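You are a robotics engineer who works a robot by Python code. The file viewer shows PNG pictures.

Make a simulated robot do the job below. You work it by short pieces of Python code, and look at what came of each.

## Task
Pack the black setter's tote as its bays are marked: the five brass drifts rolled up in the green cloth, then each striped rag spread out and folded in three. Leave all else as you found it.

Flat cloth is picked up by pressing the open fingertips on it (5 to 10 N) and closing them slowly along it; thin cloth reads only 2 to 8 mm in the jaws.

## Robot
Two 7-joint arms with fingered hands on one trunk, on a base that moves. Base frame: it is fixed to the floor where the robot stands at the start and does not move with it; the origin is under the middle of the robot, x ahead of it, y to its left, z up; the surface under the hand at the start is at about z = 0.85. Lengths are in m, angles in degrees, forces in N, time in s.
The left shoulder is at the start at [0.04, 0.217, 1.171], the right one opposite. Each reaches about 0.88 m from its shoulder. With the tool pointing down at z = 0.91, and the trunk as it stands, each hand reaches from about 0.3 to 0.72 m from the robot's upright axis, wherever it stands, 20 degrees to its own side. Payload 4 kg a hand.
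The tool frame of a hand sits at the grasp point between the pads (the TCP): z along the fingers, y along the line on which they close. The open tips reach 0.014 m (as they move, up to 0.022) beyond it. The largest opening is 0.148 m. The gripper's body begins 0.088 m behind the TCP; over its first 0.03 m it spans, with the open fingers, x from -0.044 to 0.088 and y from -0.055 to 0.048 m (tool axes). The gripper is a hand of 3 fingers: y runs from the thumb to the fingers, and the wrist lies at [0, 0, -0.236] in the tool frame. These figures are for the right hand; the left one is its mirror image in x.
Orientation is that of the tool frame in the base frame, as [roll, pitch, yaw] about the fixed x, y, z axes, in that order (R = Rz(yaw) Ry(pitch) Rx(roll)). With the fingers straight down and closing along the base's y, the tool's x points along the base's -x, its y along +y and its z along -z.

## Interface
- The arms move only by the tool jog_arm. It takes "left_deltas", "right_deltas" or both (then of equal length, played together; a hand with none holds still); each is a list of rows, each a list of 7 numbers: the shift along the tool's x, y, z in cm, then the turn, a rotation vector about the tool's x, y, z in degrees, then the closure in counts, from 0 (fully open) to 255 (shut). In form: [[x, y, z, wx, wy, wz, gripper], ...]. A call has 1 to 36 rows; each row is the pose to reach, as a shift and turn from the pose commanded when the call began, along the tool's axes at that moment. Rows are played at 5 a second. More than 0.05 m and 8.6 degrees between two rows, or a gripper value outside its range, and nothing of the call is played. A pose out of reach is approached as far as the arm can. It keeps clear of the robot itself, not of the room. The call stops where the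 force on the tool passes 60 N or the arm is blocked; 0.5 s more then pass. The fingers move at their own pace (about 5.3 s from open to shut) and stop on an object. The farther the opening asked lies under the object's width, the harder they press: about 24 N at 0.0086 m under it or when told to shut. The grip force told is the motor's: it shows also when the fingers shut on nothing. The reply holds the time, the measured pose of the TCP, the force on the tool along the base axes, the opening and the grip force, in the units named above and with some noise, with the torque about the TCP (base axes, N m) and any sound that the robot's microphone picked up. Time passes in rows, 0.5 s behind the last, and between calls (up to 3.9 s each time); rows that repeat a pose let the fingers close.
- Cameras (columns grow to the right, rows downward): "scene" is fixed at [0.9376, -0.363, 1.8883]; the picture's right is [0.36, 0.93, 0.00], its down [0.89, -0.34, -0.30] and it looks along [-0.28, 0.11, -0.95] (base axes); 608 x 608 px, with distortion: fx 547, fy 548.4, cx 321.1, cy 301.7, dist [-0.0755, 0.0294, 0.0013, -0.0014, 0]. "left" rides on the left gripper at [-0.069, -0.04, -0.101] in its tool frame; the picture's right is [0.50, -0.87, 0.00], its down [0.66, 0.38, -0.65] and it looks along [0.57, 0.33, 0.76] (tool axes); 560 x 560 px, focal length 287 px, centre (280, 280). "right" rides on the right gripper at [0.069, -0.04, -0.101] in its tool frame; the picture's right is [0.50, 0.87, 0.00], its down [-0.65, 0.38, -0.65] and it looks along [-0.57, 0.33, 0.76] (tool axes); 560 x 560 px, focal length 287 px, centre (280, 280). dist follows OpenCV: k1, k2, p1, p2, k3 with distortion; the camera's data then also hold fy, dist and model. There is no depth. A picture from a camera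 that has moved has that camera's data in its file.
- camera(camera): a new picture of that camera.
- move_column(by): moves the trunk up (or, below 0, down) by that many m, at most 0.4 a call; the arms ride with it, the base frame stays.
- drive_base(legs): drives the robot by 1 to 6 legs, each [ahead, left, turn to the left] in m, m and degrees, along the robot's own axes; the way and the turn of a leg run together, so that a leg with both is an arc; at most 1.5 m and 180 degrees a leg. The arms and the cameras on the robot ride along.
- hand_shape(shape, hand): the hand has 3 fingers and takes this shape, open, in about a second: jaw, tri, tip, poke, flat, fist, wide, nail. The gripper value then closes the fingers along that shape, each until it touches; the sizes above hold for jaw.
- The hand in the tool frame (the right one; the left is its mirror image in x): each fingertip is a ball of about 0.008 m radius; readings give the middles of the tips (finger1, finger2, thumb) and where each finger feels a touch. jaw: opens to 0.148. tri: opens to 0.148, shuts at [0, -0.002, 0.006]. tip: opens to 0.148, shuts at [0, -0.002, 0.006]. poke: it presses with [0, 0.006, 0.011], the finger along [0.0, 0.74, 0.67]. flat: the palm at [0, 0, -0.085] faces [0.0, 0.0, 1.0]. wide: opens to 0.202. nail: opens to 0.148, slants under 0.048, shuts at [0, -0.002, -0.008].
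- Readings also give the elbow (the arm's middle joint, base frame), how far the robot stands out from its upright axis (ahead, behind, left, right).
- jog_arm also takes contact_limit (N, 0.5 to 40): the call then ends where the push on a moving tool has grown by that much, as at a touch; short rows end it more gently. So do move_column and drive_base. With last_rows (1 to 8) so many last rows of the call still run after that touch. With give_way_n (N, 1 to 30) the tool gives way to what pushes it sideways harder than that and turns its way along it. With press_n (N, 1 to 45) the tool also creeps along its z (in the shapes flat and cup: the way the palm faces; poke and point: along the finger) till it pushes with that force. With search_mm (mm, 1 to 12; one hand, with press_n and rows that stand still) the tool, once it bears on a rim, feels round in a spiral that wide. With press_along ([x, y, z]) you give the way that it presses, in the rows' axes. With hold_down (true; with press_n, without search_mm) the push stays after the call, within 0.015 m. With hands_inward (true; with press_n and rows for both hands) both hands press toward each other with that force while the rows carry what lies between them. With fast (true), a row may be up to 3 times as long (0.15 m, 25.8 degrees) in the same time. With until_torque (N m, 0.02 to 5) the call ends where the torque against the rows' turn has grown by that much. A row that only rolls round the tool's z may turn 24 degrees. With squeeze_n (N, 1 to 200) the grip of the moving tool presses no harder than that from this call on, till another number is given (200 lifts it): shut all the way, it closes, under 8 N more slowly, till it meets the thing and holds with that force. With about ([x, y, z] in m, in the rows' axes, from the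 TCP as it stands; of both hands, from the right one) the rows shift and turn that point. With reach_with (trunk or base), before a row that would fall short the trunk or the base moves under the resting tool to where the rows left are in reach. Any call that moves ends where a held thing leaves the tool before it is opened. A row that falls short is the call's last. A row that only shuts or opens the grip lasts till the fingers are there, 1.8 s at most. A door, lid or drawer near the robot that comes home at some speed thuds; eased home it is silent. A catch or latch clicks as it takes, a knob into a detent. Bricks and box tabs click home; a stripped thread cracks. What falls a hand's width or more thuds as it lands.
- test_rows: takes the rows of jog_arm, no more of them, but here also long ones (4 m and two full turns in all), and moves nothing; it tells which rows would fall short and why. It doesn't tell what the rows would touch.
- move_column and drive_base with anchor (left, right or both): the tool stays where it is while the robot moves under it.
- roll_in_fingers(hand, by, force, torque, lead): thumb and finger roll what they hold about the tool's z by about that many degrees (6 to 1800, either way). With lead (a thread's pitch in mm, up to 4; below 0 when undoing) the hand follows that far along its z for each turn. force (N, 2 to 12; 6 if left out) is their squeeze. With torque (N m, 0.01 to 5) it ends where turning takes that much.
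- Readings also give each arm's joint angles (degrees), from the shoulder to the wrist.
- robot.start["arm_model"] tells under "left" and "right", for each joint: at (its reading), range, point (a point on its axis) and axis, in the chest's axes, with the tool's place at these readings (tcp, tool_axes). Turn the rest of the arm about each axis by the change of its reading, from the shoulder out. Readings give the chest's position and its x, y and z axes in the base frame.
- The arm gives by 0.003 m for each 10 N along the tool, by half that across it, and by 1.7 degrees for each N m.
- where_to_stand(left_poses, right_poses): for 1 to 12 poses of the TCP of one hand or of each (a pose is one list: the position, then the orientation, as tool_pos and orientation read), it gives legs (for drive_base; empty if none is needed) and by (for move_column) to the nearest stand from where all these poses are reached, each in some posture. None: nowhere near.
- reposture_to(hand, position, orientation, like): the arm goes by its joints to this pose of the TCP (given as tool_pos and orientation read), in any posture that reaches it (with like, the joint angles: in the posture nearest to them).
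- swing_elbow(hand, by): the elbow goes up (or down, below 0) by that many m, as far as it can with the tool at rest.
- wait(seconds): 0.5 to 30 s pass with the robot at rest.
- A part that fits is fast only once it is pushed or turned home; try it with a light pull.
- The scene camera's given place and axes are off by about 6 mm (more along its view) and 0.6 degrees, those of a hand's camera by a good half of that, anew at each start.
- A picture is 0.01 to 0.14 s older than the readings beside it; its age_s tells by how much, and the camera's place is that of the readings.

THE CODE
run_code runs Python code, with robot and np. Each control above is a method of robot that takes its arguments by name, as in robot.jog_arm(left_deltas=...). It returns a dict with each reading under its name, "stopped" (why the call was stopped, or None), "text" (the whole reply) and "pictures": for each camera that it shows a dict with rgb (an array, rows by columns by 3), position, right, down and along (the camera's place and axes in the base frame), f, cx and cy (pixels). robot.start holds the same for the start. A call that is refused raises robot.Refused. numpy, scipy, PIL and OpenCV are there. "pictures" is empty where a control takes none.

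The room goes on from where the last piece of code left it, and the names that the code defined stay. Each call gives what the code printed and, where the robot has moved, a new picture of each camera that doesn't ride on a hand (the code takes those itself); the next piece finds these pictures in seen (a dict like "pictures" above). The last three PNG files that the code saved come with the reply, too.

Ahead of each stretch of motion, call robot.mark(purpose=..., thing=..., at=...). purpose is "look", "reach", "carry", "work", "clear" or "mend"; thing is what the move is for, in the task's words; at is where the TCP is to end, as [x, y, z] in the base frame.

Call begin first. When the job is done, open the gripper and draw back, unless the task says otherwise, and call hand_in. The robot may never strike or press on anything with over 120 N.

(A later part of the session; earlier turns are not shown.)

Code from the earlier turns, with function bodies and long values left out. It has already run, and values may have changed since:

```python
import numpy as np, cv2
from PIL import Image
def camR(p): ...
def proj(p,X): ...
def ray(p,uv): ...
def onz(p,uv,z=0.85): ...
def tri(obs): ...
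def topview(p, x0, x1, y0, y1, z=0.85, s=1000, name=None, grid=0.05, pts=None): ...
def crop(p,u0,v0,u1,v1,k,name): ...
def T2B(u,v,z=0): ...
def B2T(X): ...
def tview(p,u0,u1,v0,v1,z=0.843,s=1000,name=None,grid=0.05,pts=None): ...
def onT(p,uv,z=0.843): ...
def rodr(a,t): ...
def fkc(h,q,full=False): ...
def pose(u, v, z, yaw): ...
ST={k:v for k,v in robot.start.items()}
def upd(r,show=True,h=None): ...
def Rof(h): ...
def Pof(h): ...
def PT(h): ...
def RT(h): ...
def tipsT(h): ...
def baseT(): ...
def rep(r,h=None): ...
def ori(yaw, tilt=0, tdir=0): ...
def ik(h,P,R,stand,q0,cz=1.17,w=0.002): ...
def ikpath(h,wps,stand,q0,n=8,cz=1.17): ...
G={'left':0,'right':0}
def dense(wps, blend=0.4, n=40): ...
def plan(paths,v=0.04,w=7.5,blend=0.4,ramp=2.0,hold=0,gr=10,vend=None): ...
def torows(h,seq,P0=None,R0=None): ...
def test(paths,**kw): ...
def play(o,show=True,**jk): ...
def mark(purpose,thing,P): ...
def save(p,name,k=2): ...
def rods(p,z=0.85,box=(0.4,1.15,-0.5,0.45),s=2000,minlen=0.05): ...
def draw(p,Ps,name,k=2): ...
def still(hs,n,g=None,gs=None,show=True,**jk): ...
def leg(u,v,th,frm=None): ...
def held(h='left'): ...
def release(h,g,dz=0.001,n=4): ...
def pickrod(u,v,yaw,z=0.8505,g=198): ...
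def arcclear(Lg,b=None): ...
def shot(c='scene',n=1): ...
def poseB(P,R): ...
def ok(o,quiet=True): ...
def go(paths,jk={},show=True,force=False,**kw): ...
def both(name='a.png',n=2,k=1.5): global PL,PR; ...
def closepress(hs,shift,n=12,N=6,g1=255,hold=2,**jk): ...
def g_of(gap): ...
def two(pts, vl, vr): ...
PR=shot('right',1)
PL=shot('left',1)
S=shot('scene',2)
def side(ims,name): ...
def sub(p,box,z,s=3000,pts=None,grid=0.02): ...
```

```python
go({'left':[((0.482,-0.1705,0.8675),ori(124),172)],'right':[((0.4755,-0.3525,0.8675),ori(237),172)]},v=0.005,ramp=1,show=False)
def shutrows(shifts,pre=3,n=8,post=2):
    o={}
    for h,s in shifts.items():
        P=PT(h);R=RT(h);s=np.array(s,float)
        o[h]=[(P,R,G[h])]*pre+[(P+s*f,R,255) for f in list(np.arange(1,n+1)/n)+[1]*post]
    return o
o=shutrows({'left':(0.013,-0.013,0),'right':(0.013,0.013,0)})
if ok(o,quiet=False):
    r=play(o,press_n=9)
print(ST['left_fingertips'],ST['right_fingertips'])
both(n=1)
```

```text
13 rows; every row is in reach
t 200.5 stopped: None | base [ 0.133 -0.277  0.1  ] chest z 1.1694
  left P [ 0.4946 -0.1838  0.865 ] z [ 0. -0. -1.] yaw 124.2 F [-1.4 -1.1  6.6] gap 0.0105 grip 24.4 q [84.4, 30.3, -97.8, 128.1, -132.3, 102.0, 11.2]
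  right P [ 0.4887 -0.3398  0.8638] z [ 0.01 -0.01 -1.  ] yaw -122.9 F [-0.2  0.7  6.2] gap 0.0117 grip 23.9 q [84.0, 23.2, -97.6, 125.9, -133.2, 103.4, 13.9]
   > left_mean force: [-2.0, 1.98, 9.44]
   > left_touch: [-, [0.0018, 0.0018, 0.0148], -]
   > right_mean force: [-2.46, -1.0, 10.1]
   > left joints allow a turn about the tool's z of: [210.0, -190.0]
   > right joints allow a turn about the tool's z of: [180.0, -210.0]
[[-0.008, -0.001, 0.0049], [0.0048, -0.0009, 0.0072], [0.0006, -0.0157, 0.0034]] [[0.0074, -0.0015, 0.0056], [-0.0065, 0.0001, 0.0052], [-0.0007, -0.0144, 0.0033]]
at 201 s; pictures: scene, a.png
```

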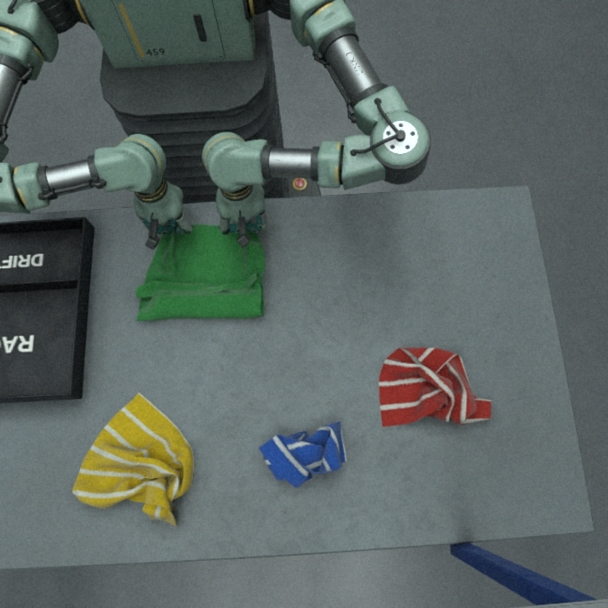

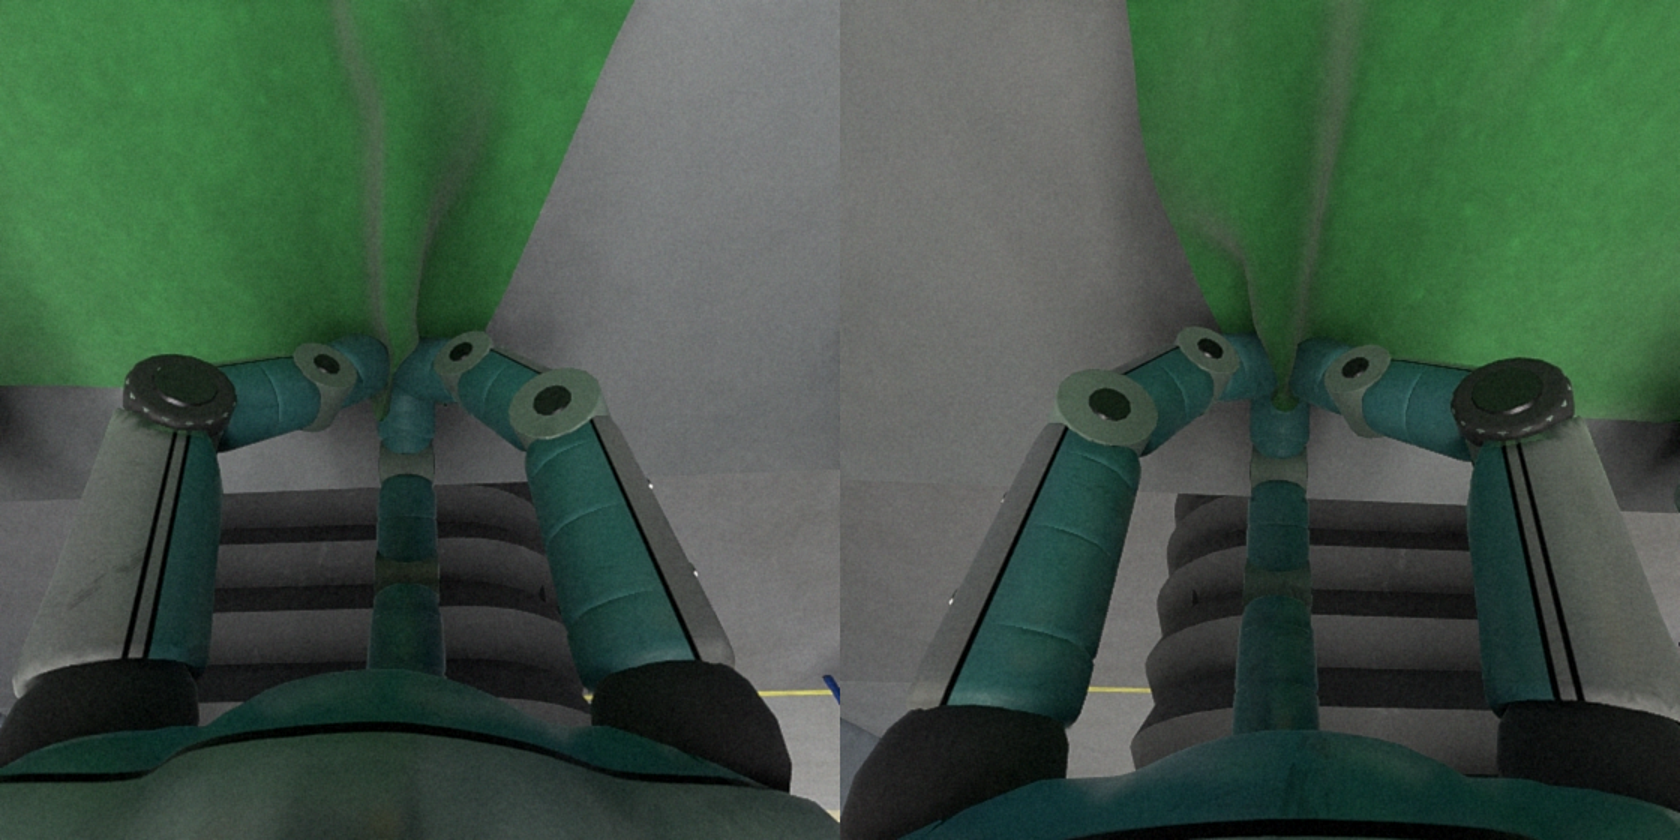

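```python
def pair(pts,yl,yr,half):
    # pts: (u,vc,z,tilt,g)
    return {'left':[((p[0],p[1]+half,p[2]),ori(yl,p[3],0),p[4]) for p in pts],'right':[((p[0],p[1]-half,p[2]),ori(yr,p[3],0),p[4]) for p in pts]}
mark('work','green cloth',(0.72,-0.283,0.872))
go(pair([(0.515,-0.264,0.905,0,255),(0.57,-0.272,0.962,0,255),(0.625,-0.278,0.978,0,255)],123,238,0.078),v=[0.012,0.02,0.02],ramp=1.5)
both(n=1)
```

```text
t 204.1 stopped: None | base [ 0.133 -0.277  0.1  ] chest z 1.1695
  left P [ 0.6254 -0.2004  0.9754] z [-0. -0. -1.] yaw 123.1 F [-0.7 -1.6  0.3] gap 0.0101 grip 24.1 q [98.7, 24.6, -94.3, 99.4, -116.2, 106.3, -16.1]
  right P [ 0.625  -0.3565  0.9758] z [-0.    0.01 -1.  ] yaw -122.3 F [-0.5  1.4  0.2] gap 0.0111 grip 24.1 q [98.6, 23.8, -94.2, 98.7, -116.0, 106.5, -17.1]
   > left joints allow a turn about the tool's z of: [160.0, -220.0]
   > right joints allow a turn about the tool's z of: [220.0, -160.0]
at 204 s; pictures: scene, a.png
```

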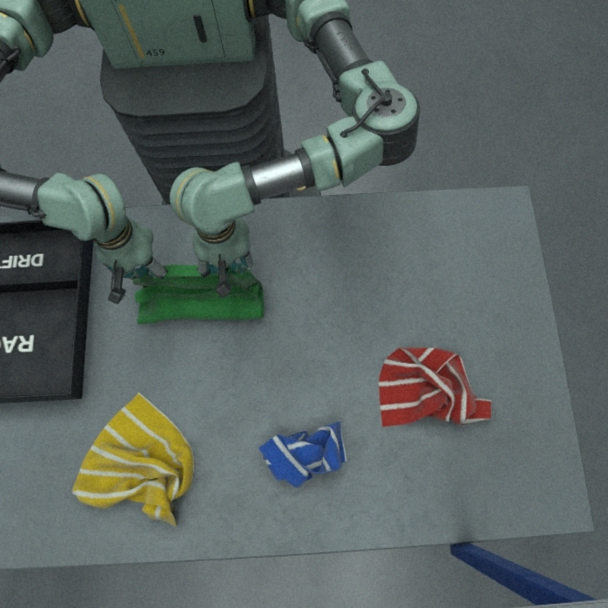

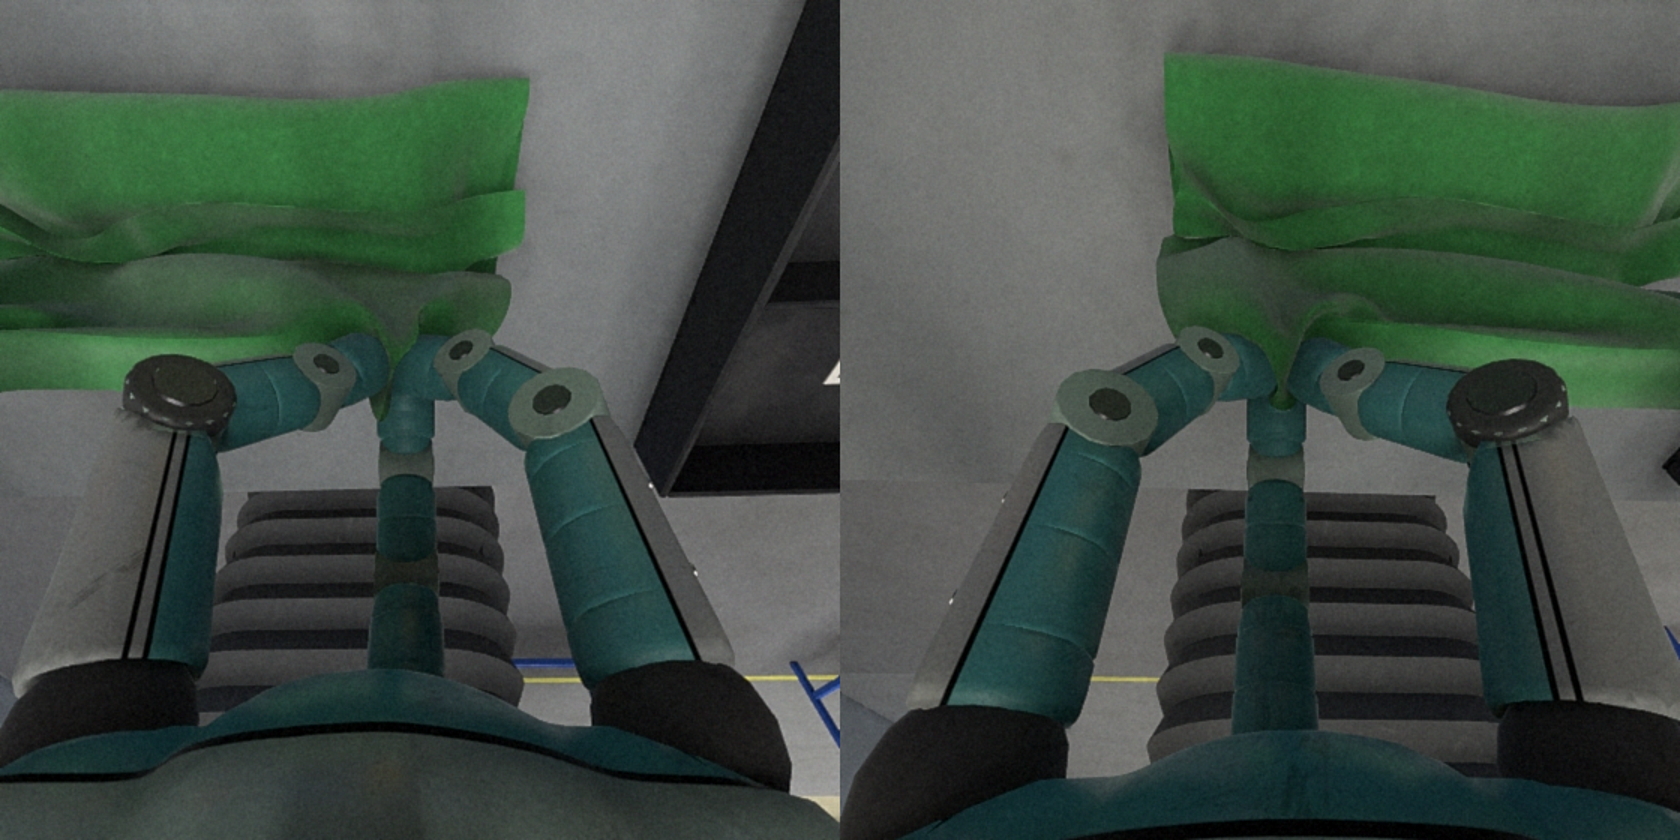

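```python
go(pair([(0.675,-0.281,0.965,0,255),(0.712,-0.283,0.925,0,255),(0.722,-0.283,0.888,0,255)],123,238,0.0775),v=0.015,ramp=1.5)
both(n=1)
S=shot('scene',1);tview(S,0.52,0.85,-0.48,-0.08,z=0.86,s=2500,name='b.png')
```

```text
t 207.0 stopped: None | base [ 0.133 -0.277  0.1  ] chest z 1.1695
  left P [ 0.7227 -0.206   0.8884] z [ 0.  0. -1.] yaw 122.6 F [-0.6 -0.7 -0.1] gap 0.0101 grip 23.3 q [90.3, 15.2, -99.2, 70.9, -117.1, 97.7, -31.5]
  right P [ 0.7229 -0.3608  0.8876] z [ 0. -0. -1.] yaw -121.8 F [-0.5  0.2  0.5] gap 0.0111 grip 24.3 q [90.3, 15.7, -99.2, 71.0, -117.0, 97.6, -32.8]
   > left joints allow a turn about the tool's z of: [140.0, -220.0]
   > right joints allow a turn about the tool's z of: [230.0, -140.0]
at 209 s; pictures: scene, a.png, b.png
```

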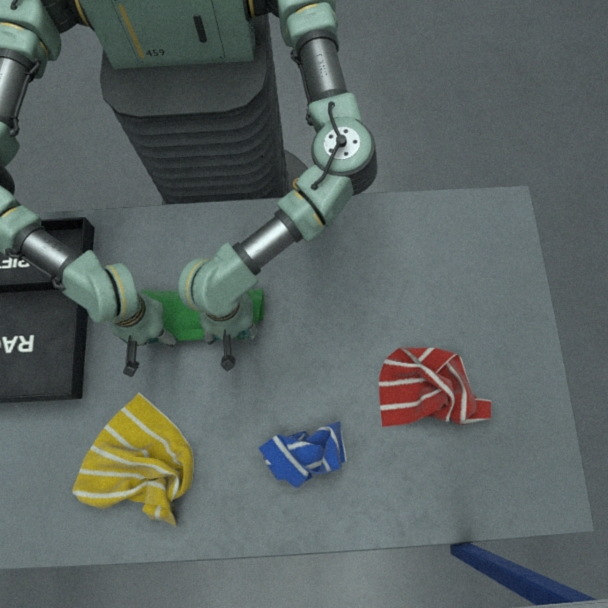

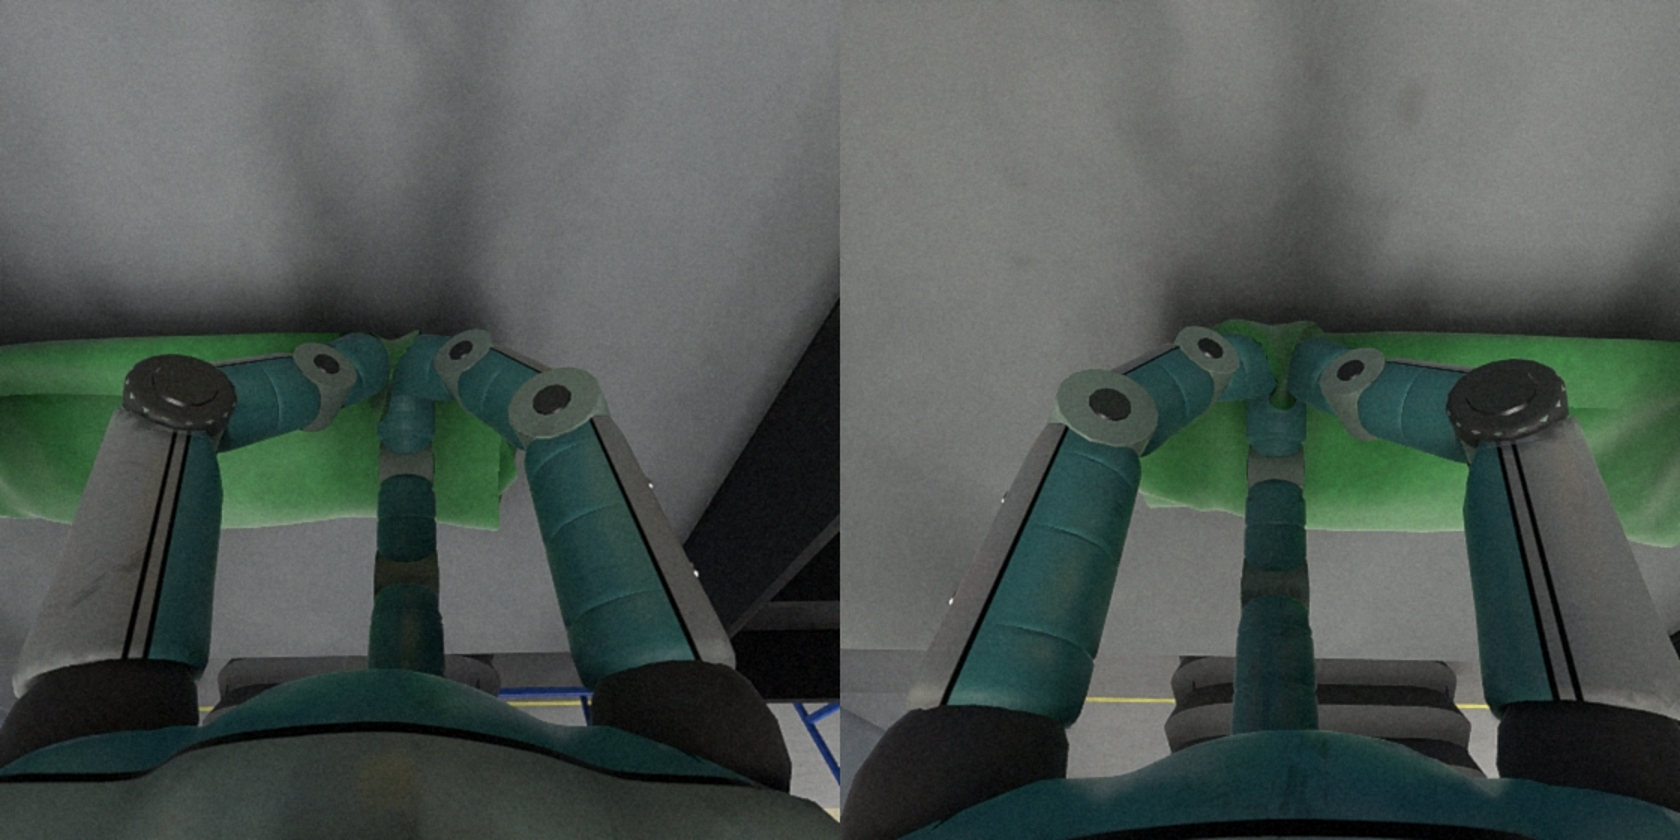

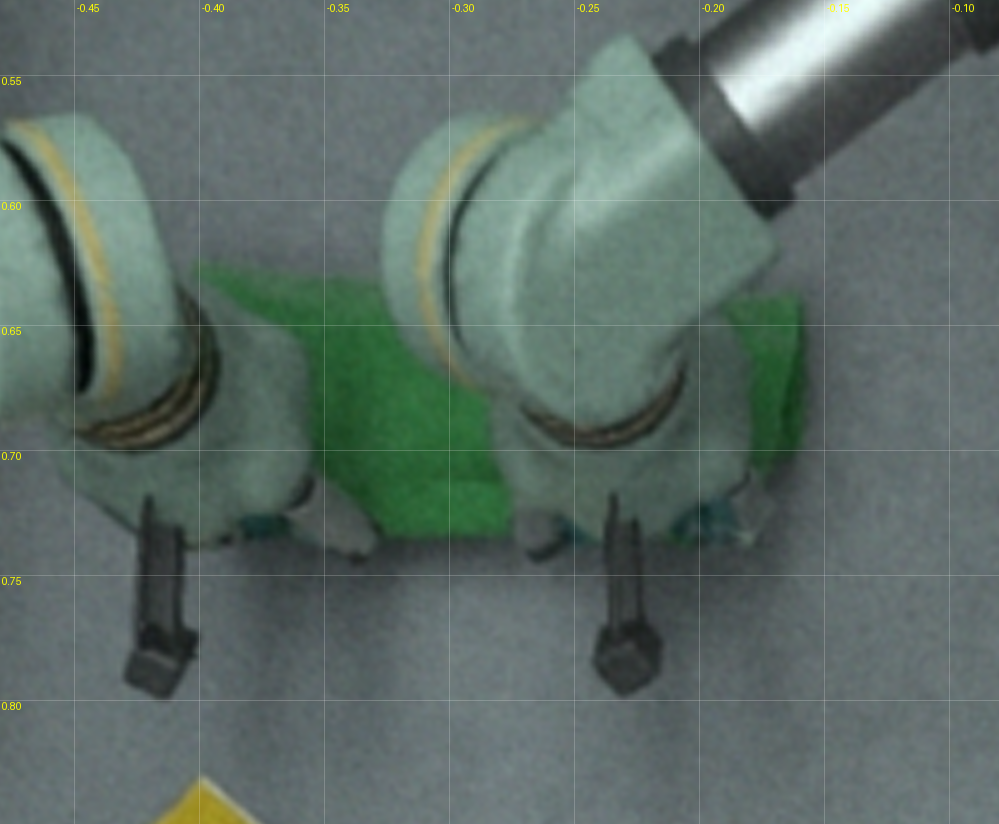

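```python
go(pair([(0.733,-0.283,0.879,-4,255),(0.738,-0.283,0.871,-6,255)],123,238,0.0775),v=0.006,ramp=1)
both(n=1)
mark('clear','green cloth',(0.77,-0.283,0.92))
P=pair([(0.744,-0.283,0.871,-4,215),(0.772,-0.283,0.870,0,200),(0.772,-0.283,0.925,0,190)],123,238,0.082)
go(P,v=[0.004,0.008,0.02],ramp=1,blend=0.25)
both('b.png',n=1)
S=shot('scene',1);tview(S,0.52,0.85,-0.48,-0.08,z=0.86,s=2500,name='c.png')
```

```text
t 215.7 stopped: None | base [ 0.133 -0.277  0.1  ] chest z 1.1695
  left P [ 0.738  -0.2048  0.8707] z [-0.1 -0.  -1. ] yaw 122.8 F [-0.9 -1.2  0. ] gap 0.01 grip 24.1 q [88.4, 9.7, -100.7, 54.8, -112.3, 101.0, -43.9]
  right P [ 0.7375 -0.3603  0.8715] z [-0.1   0.   -0.99] yaw -121.7 F [-0.3  0.7  0.8] gap 0.0111 grip 24.1 q [88.5, 10.0, -100.7, 55.0, -112.1, 101.1, -45.4]
   > left joints allow a turn about the tool's z of: [120.0, -230.0]
   > right joints allow a turn about the tool's z of: [230.0, -120.0]
t 219.4 stopped: None | base [ 0.133 -0.277  0.1  ] chest z 1.1694
  left P [ 0.7722 -0.201   0.9248] z [-0.01 -0.   -1.  ] yaw 123.0 F [-0.3 -0.1  0. ] gap 0.0367 grip 0.0 q [93.6, 8.5, -100.8, 50.8, -112.2, 101.6, -47.0]
  right P [ 0.7725 -0.3657  0.9242] z [-0.01 -0.   -1.  ] yaw -122.2 F [-0.5 -0.5  0.2] gap 0.0371 grip 0.1 q [93.7, 8.8, -101.1, 50.9, -112.3, 101.6, -48.1]
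   > left joints allow a turn about the tool's z of: [120.0, -230.0]
   > right joints allow a turn about the tool's z of: [240.0, -120.0]
at 222 s; pictures: scene, a.png, b.png, c.png
```

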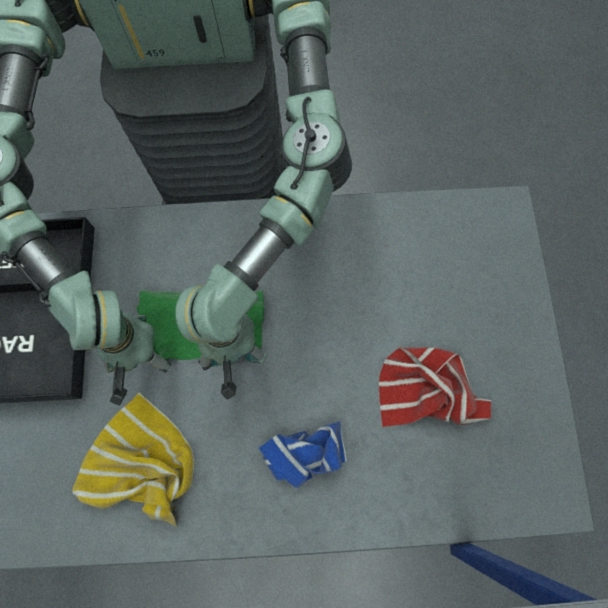

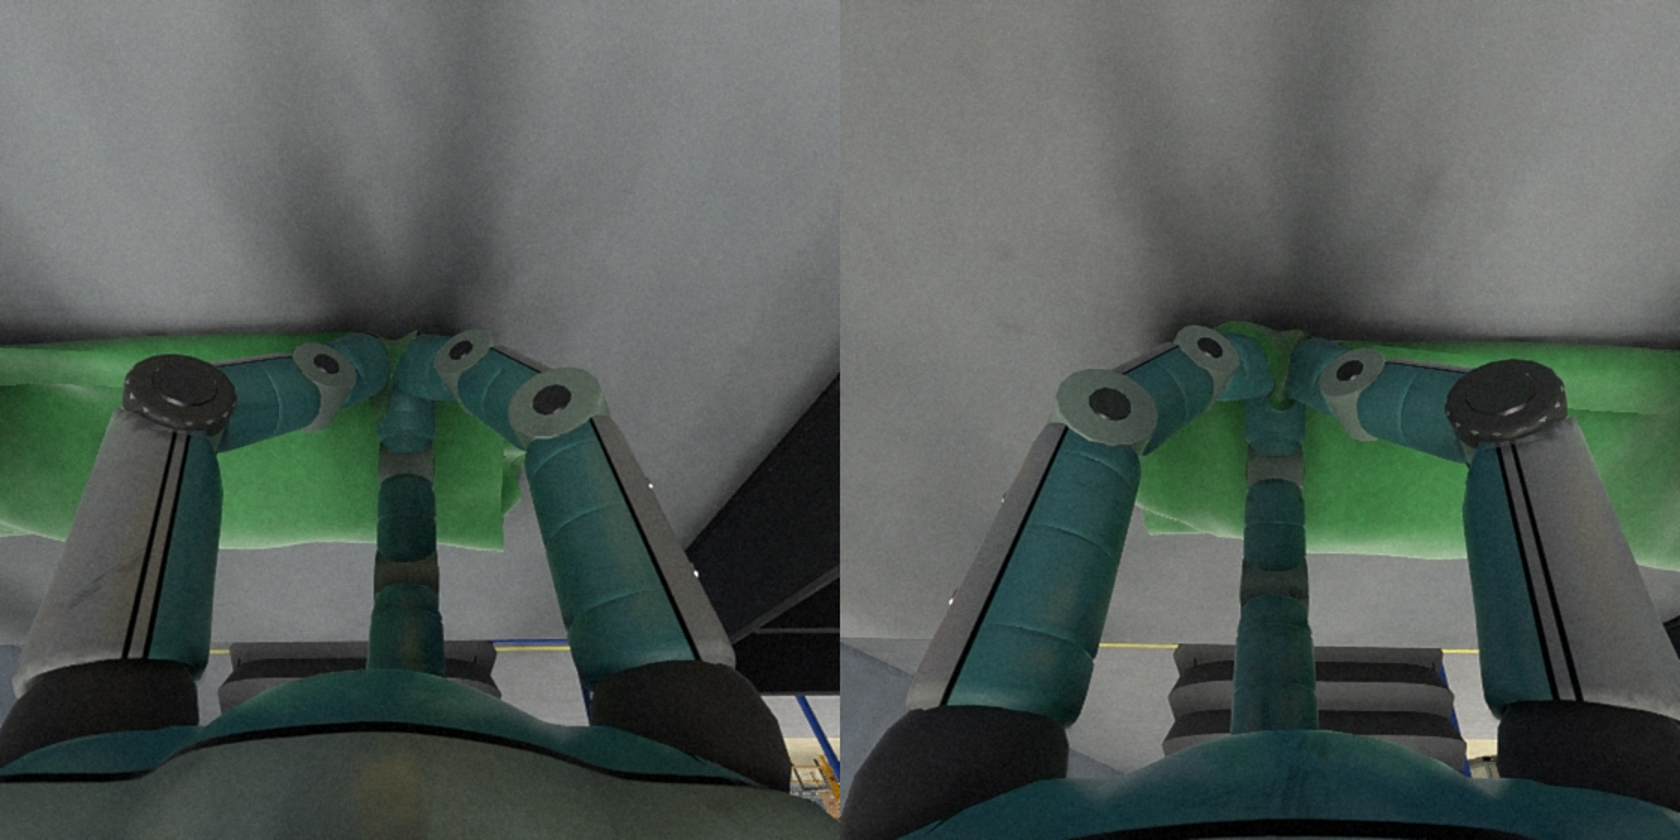

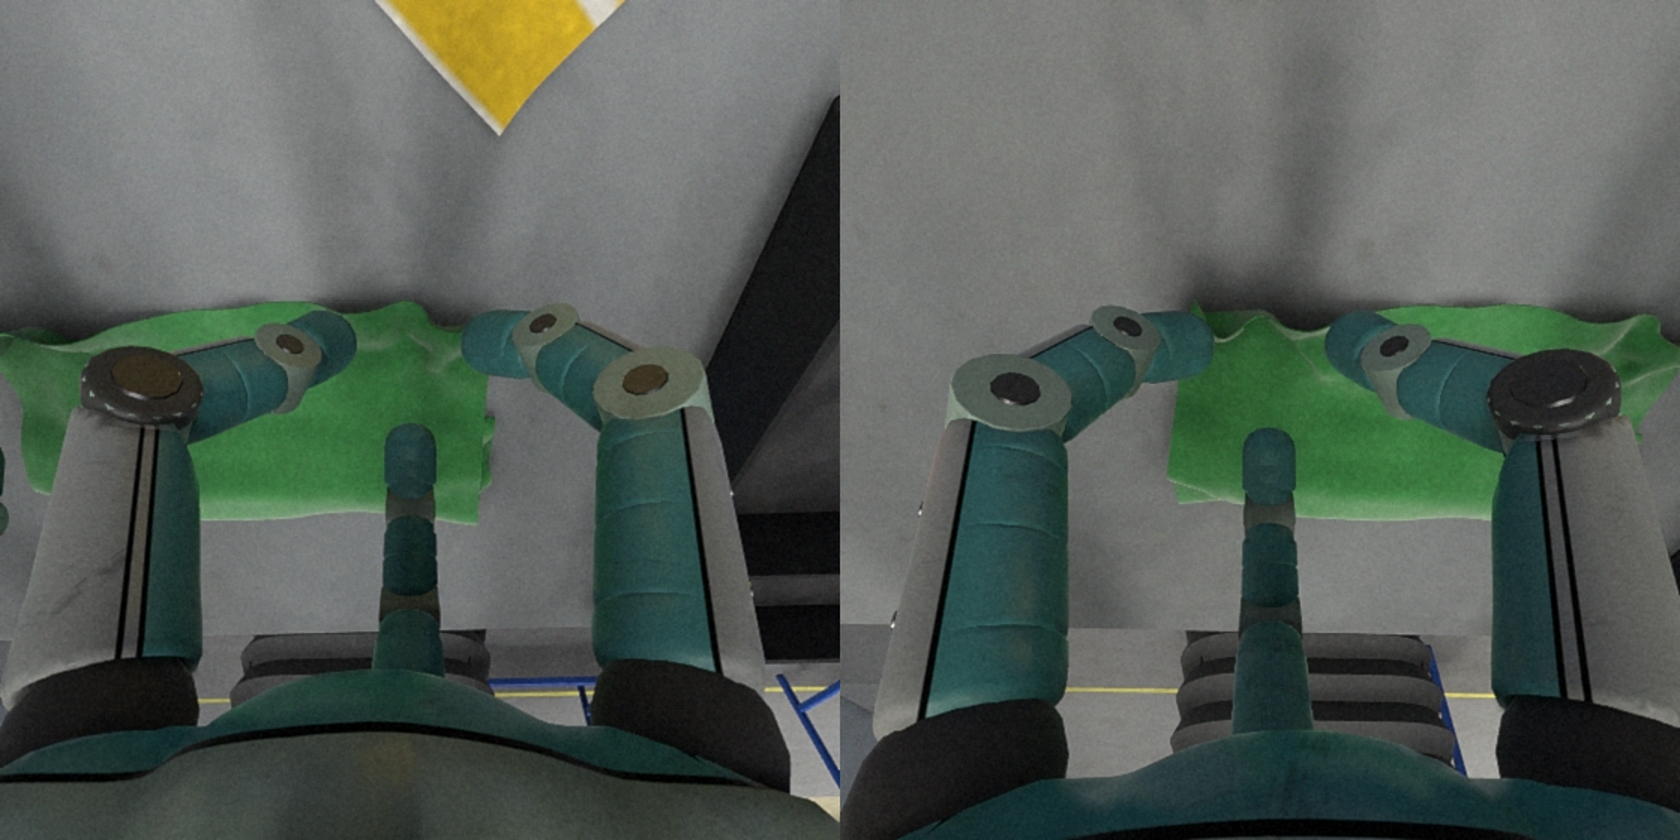

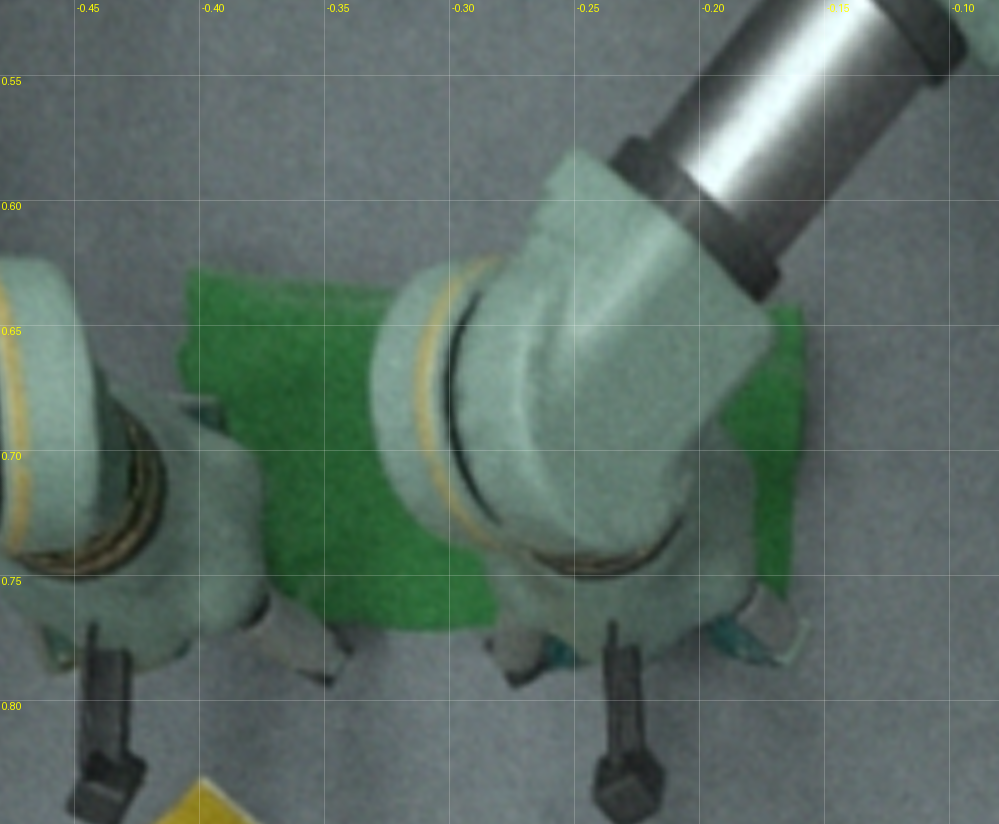

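```python
mark('reach','green cloth roll with the drifts',(0.655,-0.281,0.865))
go({'left':[((0.72,-0.10,0.97),ori(135),190),((0.66,0.0,0.98),ori(150),190)],'right':[((0.72,-0.34,0.95),ori(210),110),((0.655,-0.283,0.925),ori(181),41)]},v=0.03,ramp=1.5)
both(n=1)
S=shot('scene',2);tview(S,0.52,0.85,-0.48,-0.08,z=0.86,s=2500,name='c.png')
side([sub(PR,(0.56,0.8,-0.44,-0.12),0.853,pts=tipsT('right'))],'b.png')
```

```text
t 226.3 stopped: None | base [ 0.133 -0.277  0.1  ] chest z 1.17
  left P [6.583e-01 9.000e-04 9.803e-01] z [ 0.  0. -1.] yaw 150.2 F [-0.9 -0.5  0.6] gap 0.0367 grip 0.1 q [101.1, 47.2, -98.2, 95.0, -117.6, 108.2, -17.1]
  right P [ 0.654  -0.2821  0.9255] z [ 0. -0. -1.] yaw -179.0 F [-0.2 -0.7  0.9] gap 0.1231 grip 0.1 q [89.8, 11.4, -90.9, 84.6, -125.2, 108.0, 37.6]
   > left joints allow a turn about the tool's z of: [160.0, -220.0]
   > right joints allow a turn about the tool's z of: [160.0, -210.0]
at 228 s; pictures: scene, a.png, c.png, b.png
```

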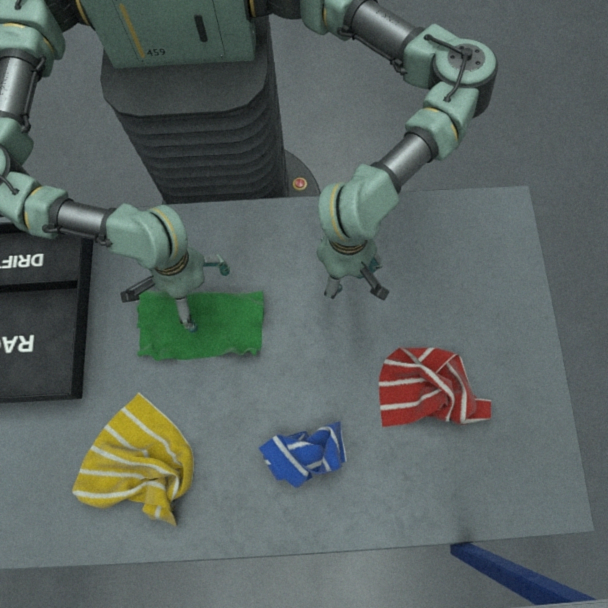

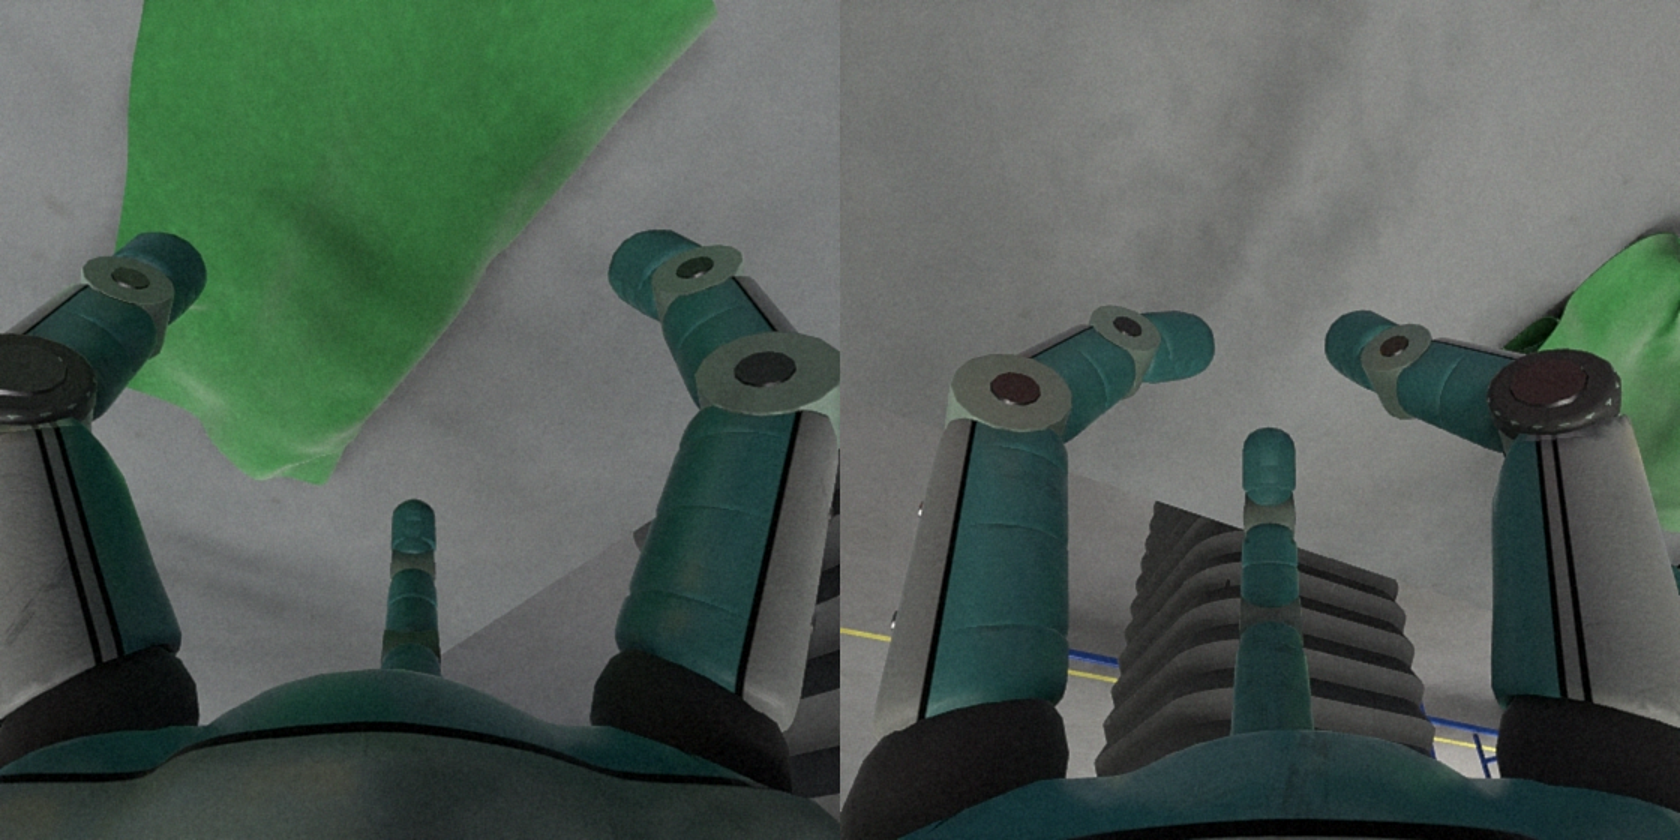

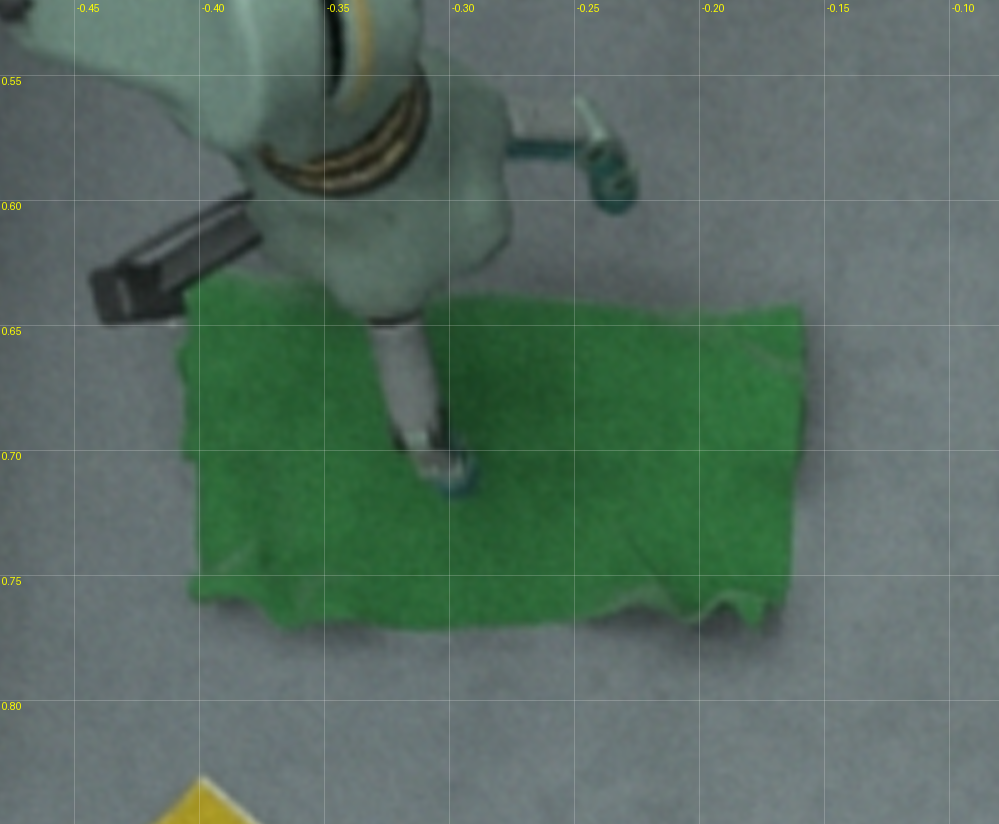

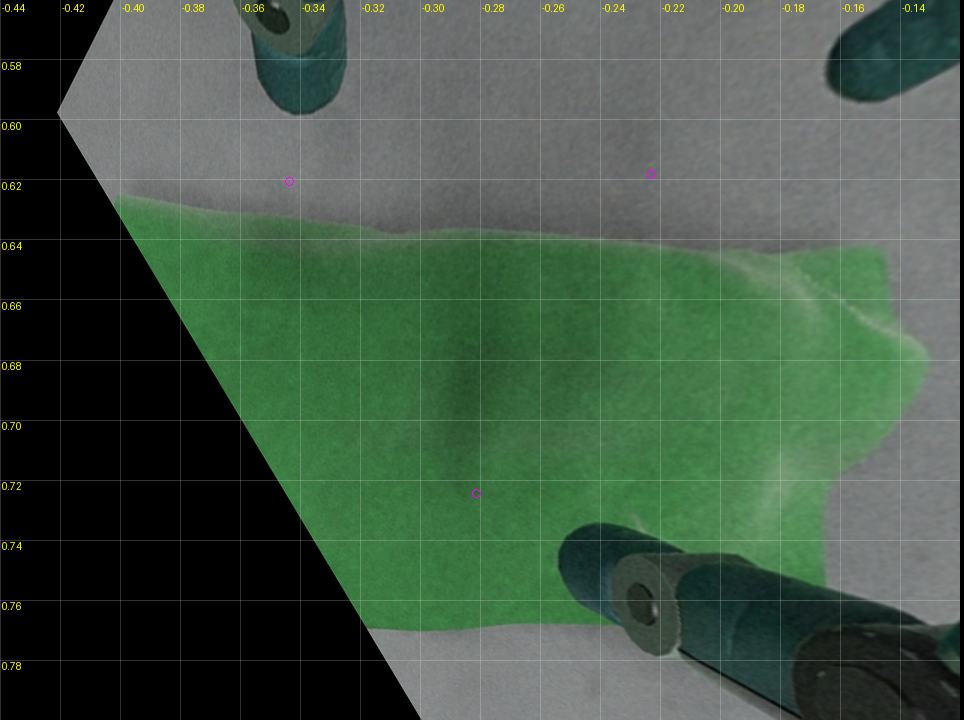

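```python
go({'right':[((0.661,-0.282,0.885),ori(176.5),41),((0.661,-0.282,0.868),ori(176.5),41)]},v=[0.02,0.008],ramp=1,jk=dict(contact_limit=6))
print(ST['right_fingertips'])
r=still('right',0,gs=[41]*3+[255]*6,press_n=5)
print(ST['right_fingertips'],tipsT('right').round(3))
both(n=1)
S=shot('scene',1);tview(S,0.52,0.85,-0.48,-0.08,z=0.86,s=2500,name='c.png')
```

```text
t 231.0 stopped: None | base [ 0.133 -0.277  0.1  ] chest z 1.17
  right P [ 0.6609 -0.2822  0.8679] z [-0.  0. -1.] yaw 176.5 F [ 0.1 -0.4  0.6] gap 0.1231 grip 0.0 q [83.7, 10.6, -92.0, 81.1, -128.0, 103.5, 41.8]
   > right joints allow a turn about the tool's z of: [150.0, -220.0]
[[0.0608, 0.0347, 0.0065], [-0.0598, 0.0348, 0.0059], [0.0003, -0.0706, 0.0065]]
t 236.4 stopped: None | base [ 0.133 -0.277  0.1  ] chest z 1.17
  right P [ 0.6627 -0.2822  0.8663] z [ 0.    0.01 -1.  ] yaw 176.5 F [ 1.6 -0.   9.4] gap 0.0556 grip 23.9 q [83.5, 10.7, -92.0, 80.8, -128.2, 102.9, 41.8]
   > left_mean force: [-0.72, -0.25, 0.4]
   > right_mean force: [-0.63, -0.18, 4.75]
   > right_touch: [[0.0127, 0.0114, 0.0039], [-0.0064, 0.0129, 0.0084], [0.0004, -0.0386, 0.0077]]
   > right joints allow a turn about the tool's z of: [150.0, -220.0]
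[[0.0125, 0.0161, 0.0002], [-0.0066, 0.0168, -0.0005], [0.0009, -0.0446, 0.0064]] [[ 0.646 -0.294  0.866]
 [ 0.646 -0.275  0.867]
 [ 0.707 -0.286  0.86 ]]
at 238 s; pictures: scene, a.png, c.png
```

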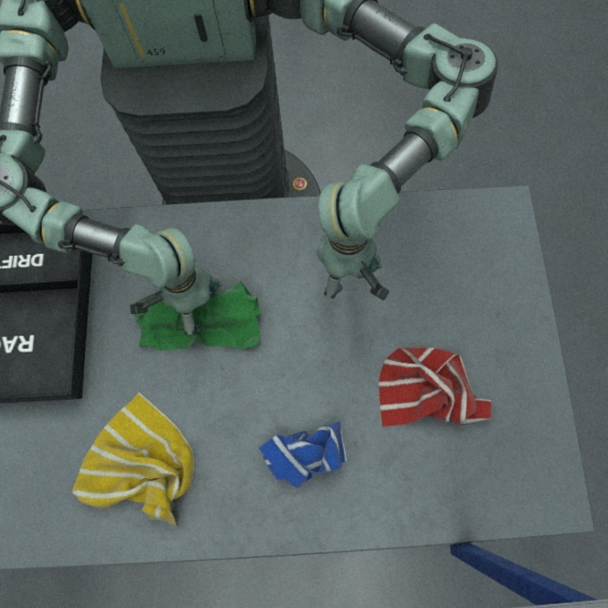

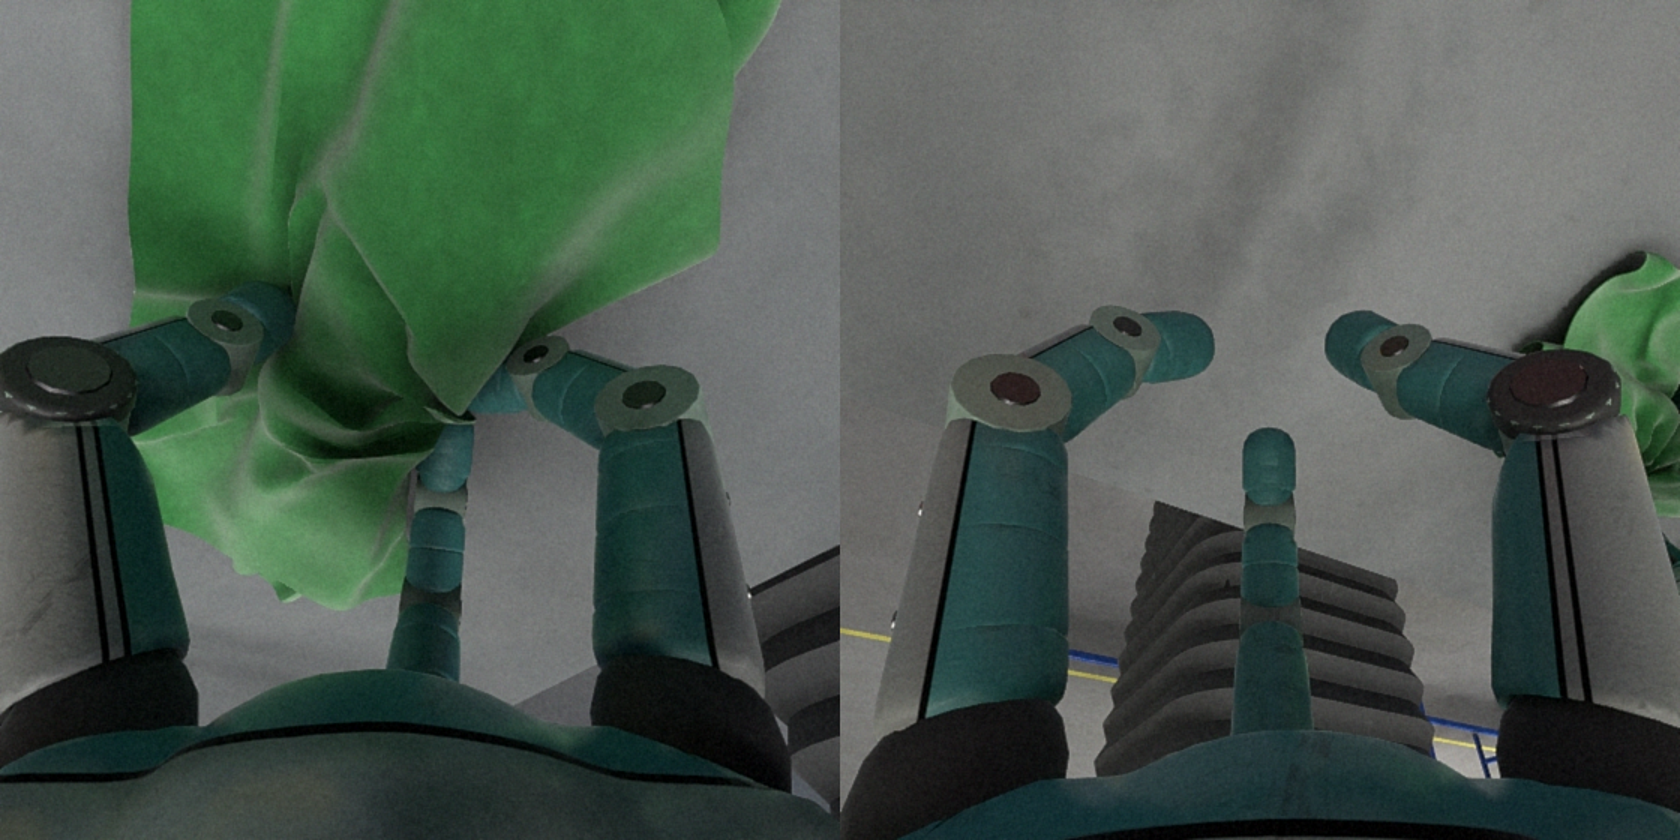

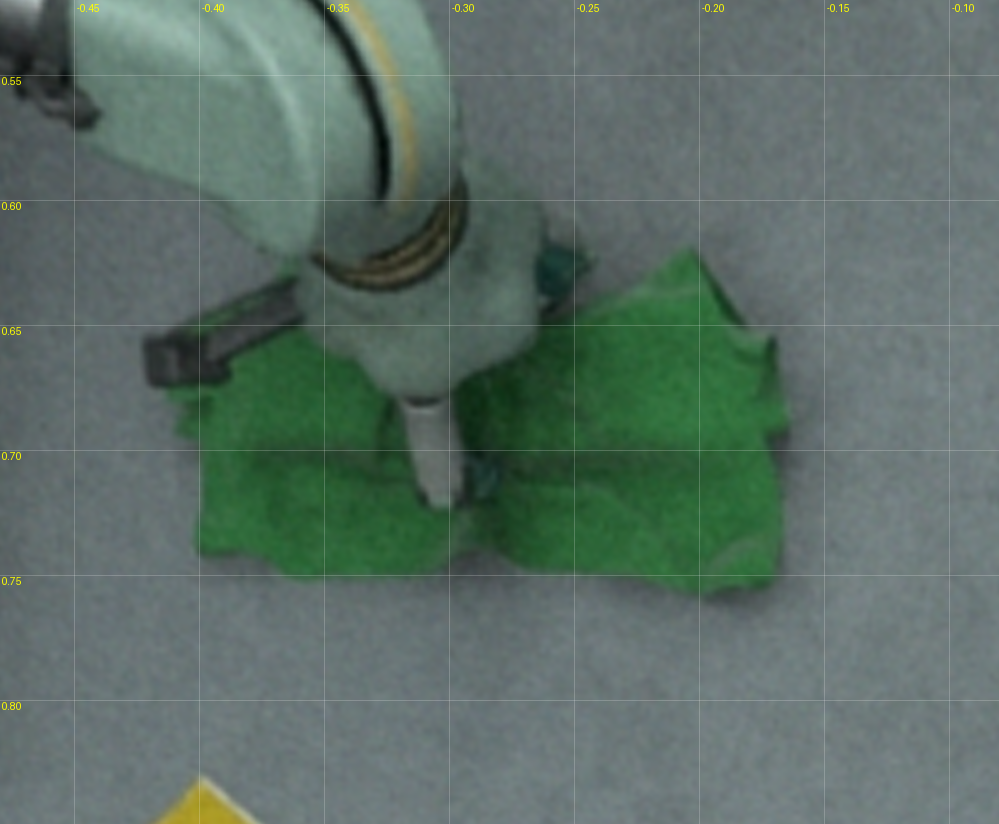

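```python
mark('look','green cloth roll with the drifts',(0.68,-0.07,0.90))
go({'left':[((0.68,-0.06,0.90),ori(208),100)]},v=0.03,ramp=1.5)
PL=shot('left',1);save(PL,'a.png')
```

```text
t 240.9 stopped: None | base [ 0.133 -0.277  0.1  ] chest z 1.17
  left P [ 0.6794 -0.06    0.8999] z [-0.01 -0.   -1.  ] yaw -152.0 F [-0.1 -0.   0.3] gap 0.09 grip 0.0 q [86.4, 38.3, -90.1, 89.8, -126.5, 106.3, 46.0]
   > right_touch: [[0.0121, 0.0114, 0.0038], [-0.0068, 0.0123, 0.0081], [-0.0001, -0.0369, 0.0069]]
   > left joints allow a turn about the tool's z of: [220.0, -150.0]
at 241 s; pictures: scene, a.png
```

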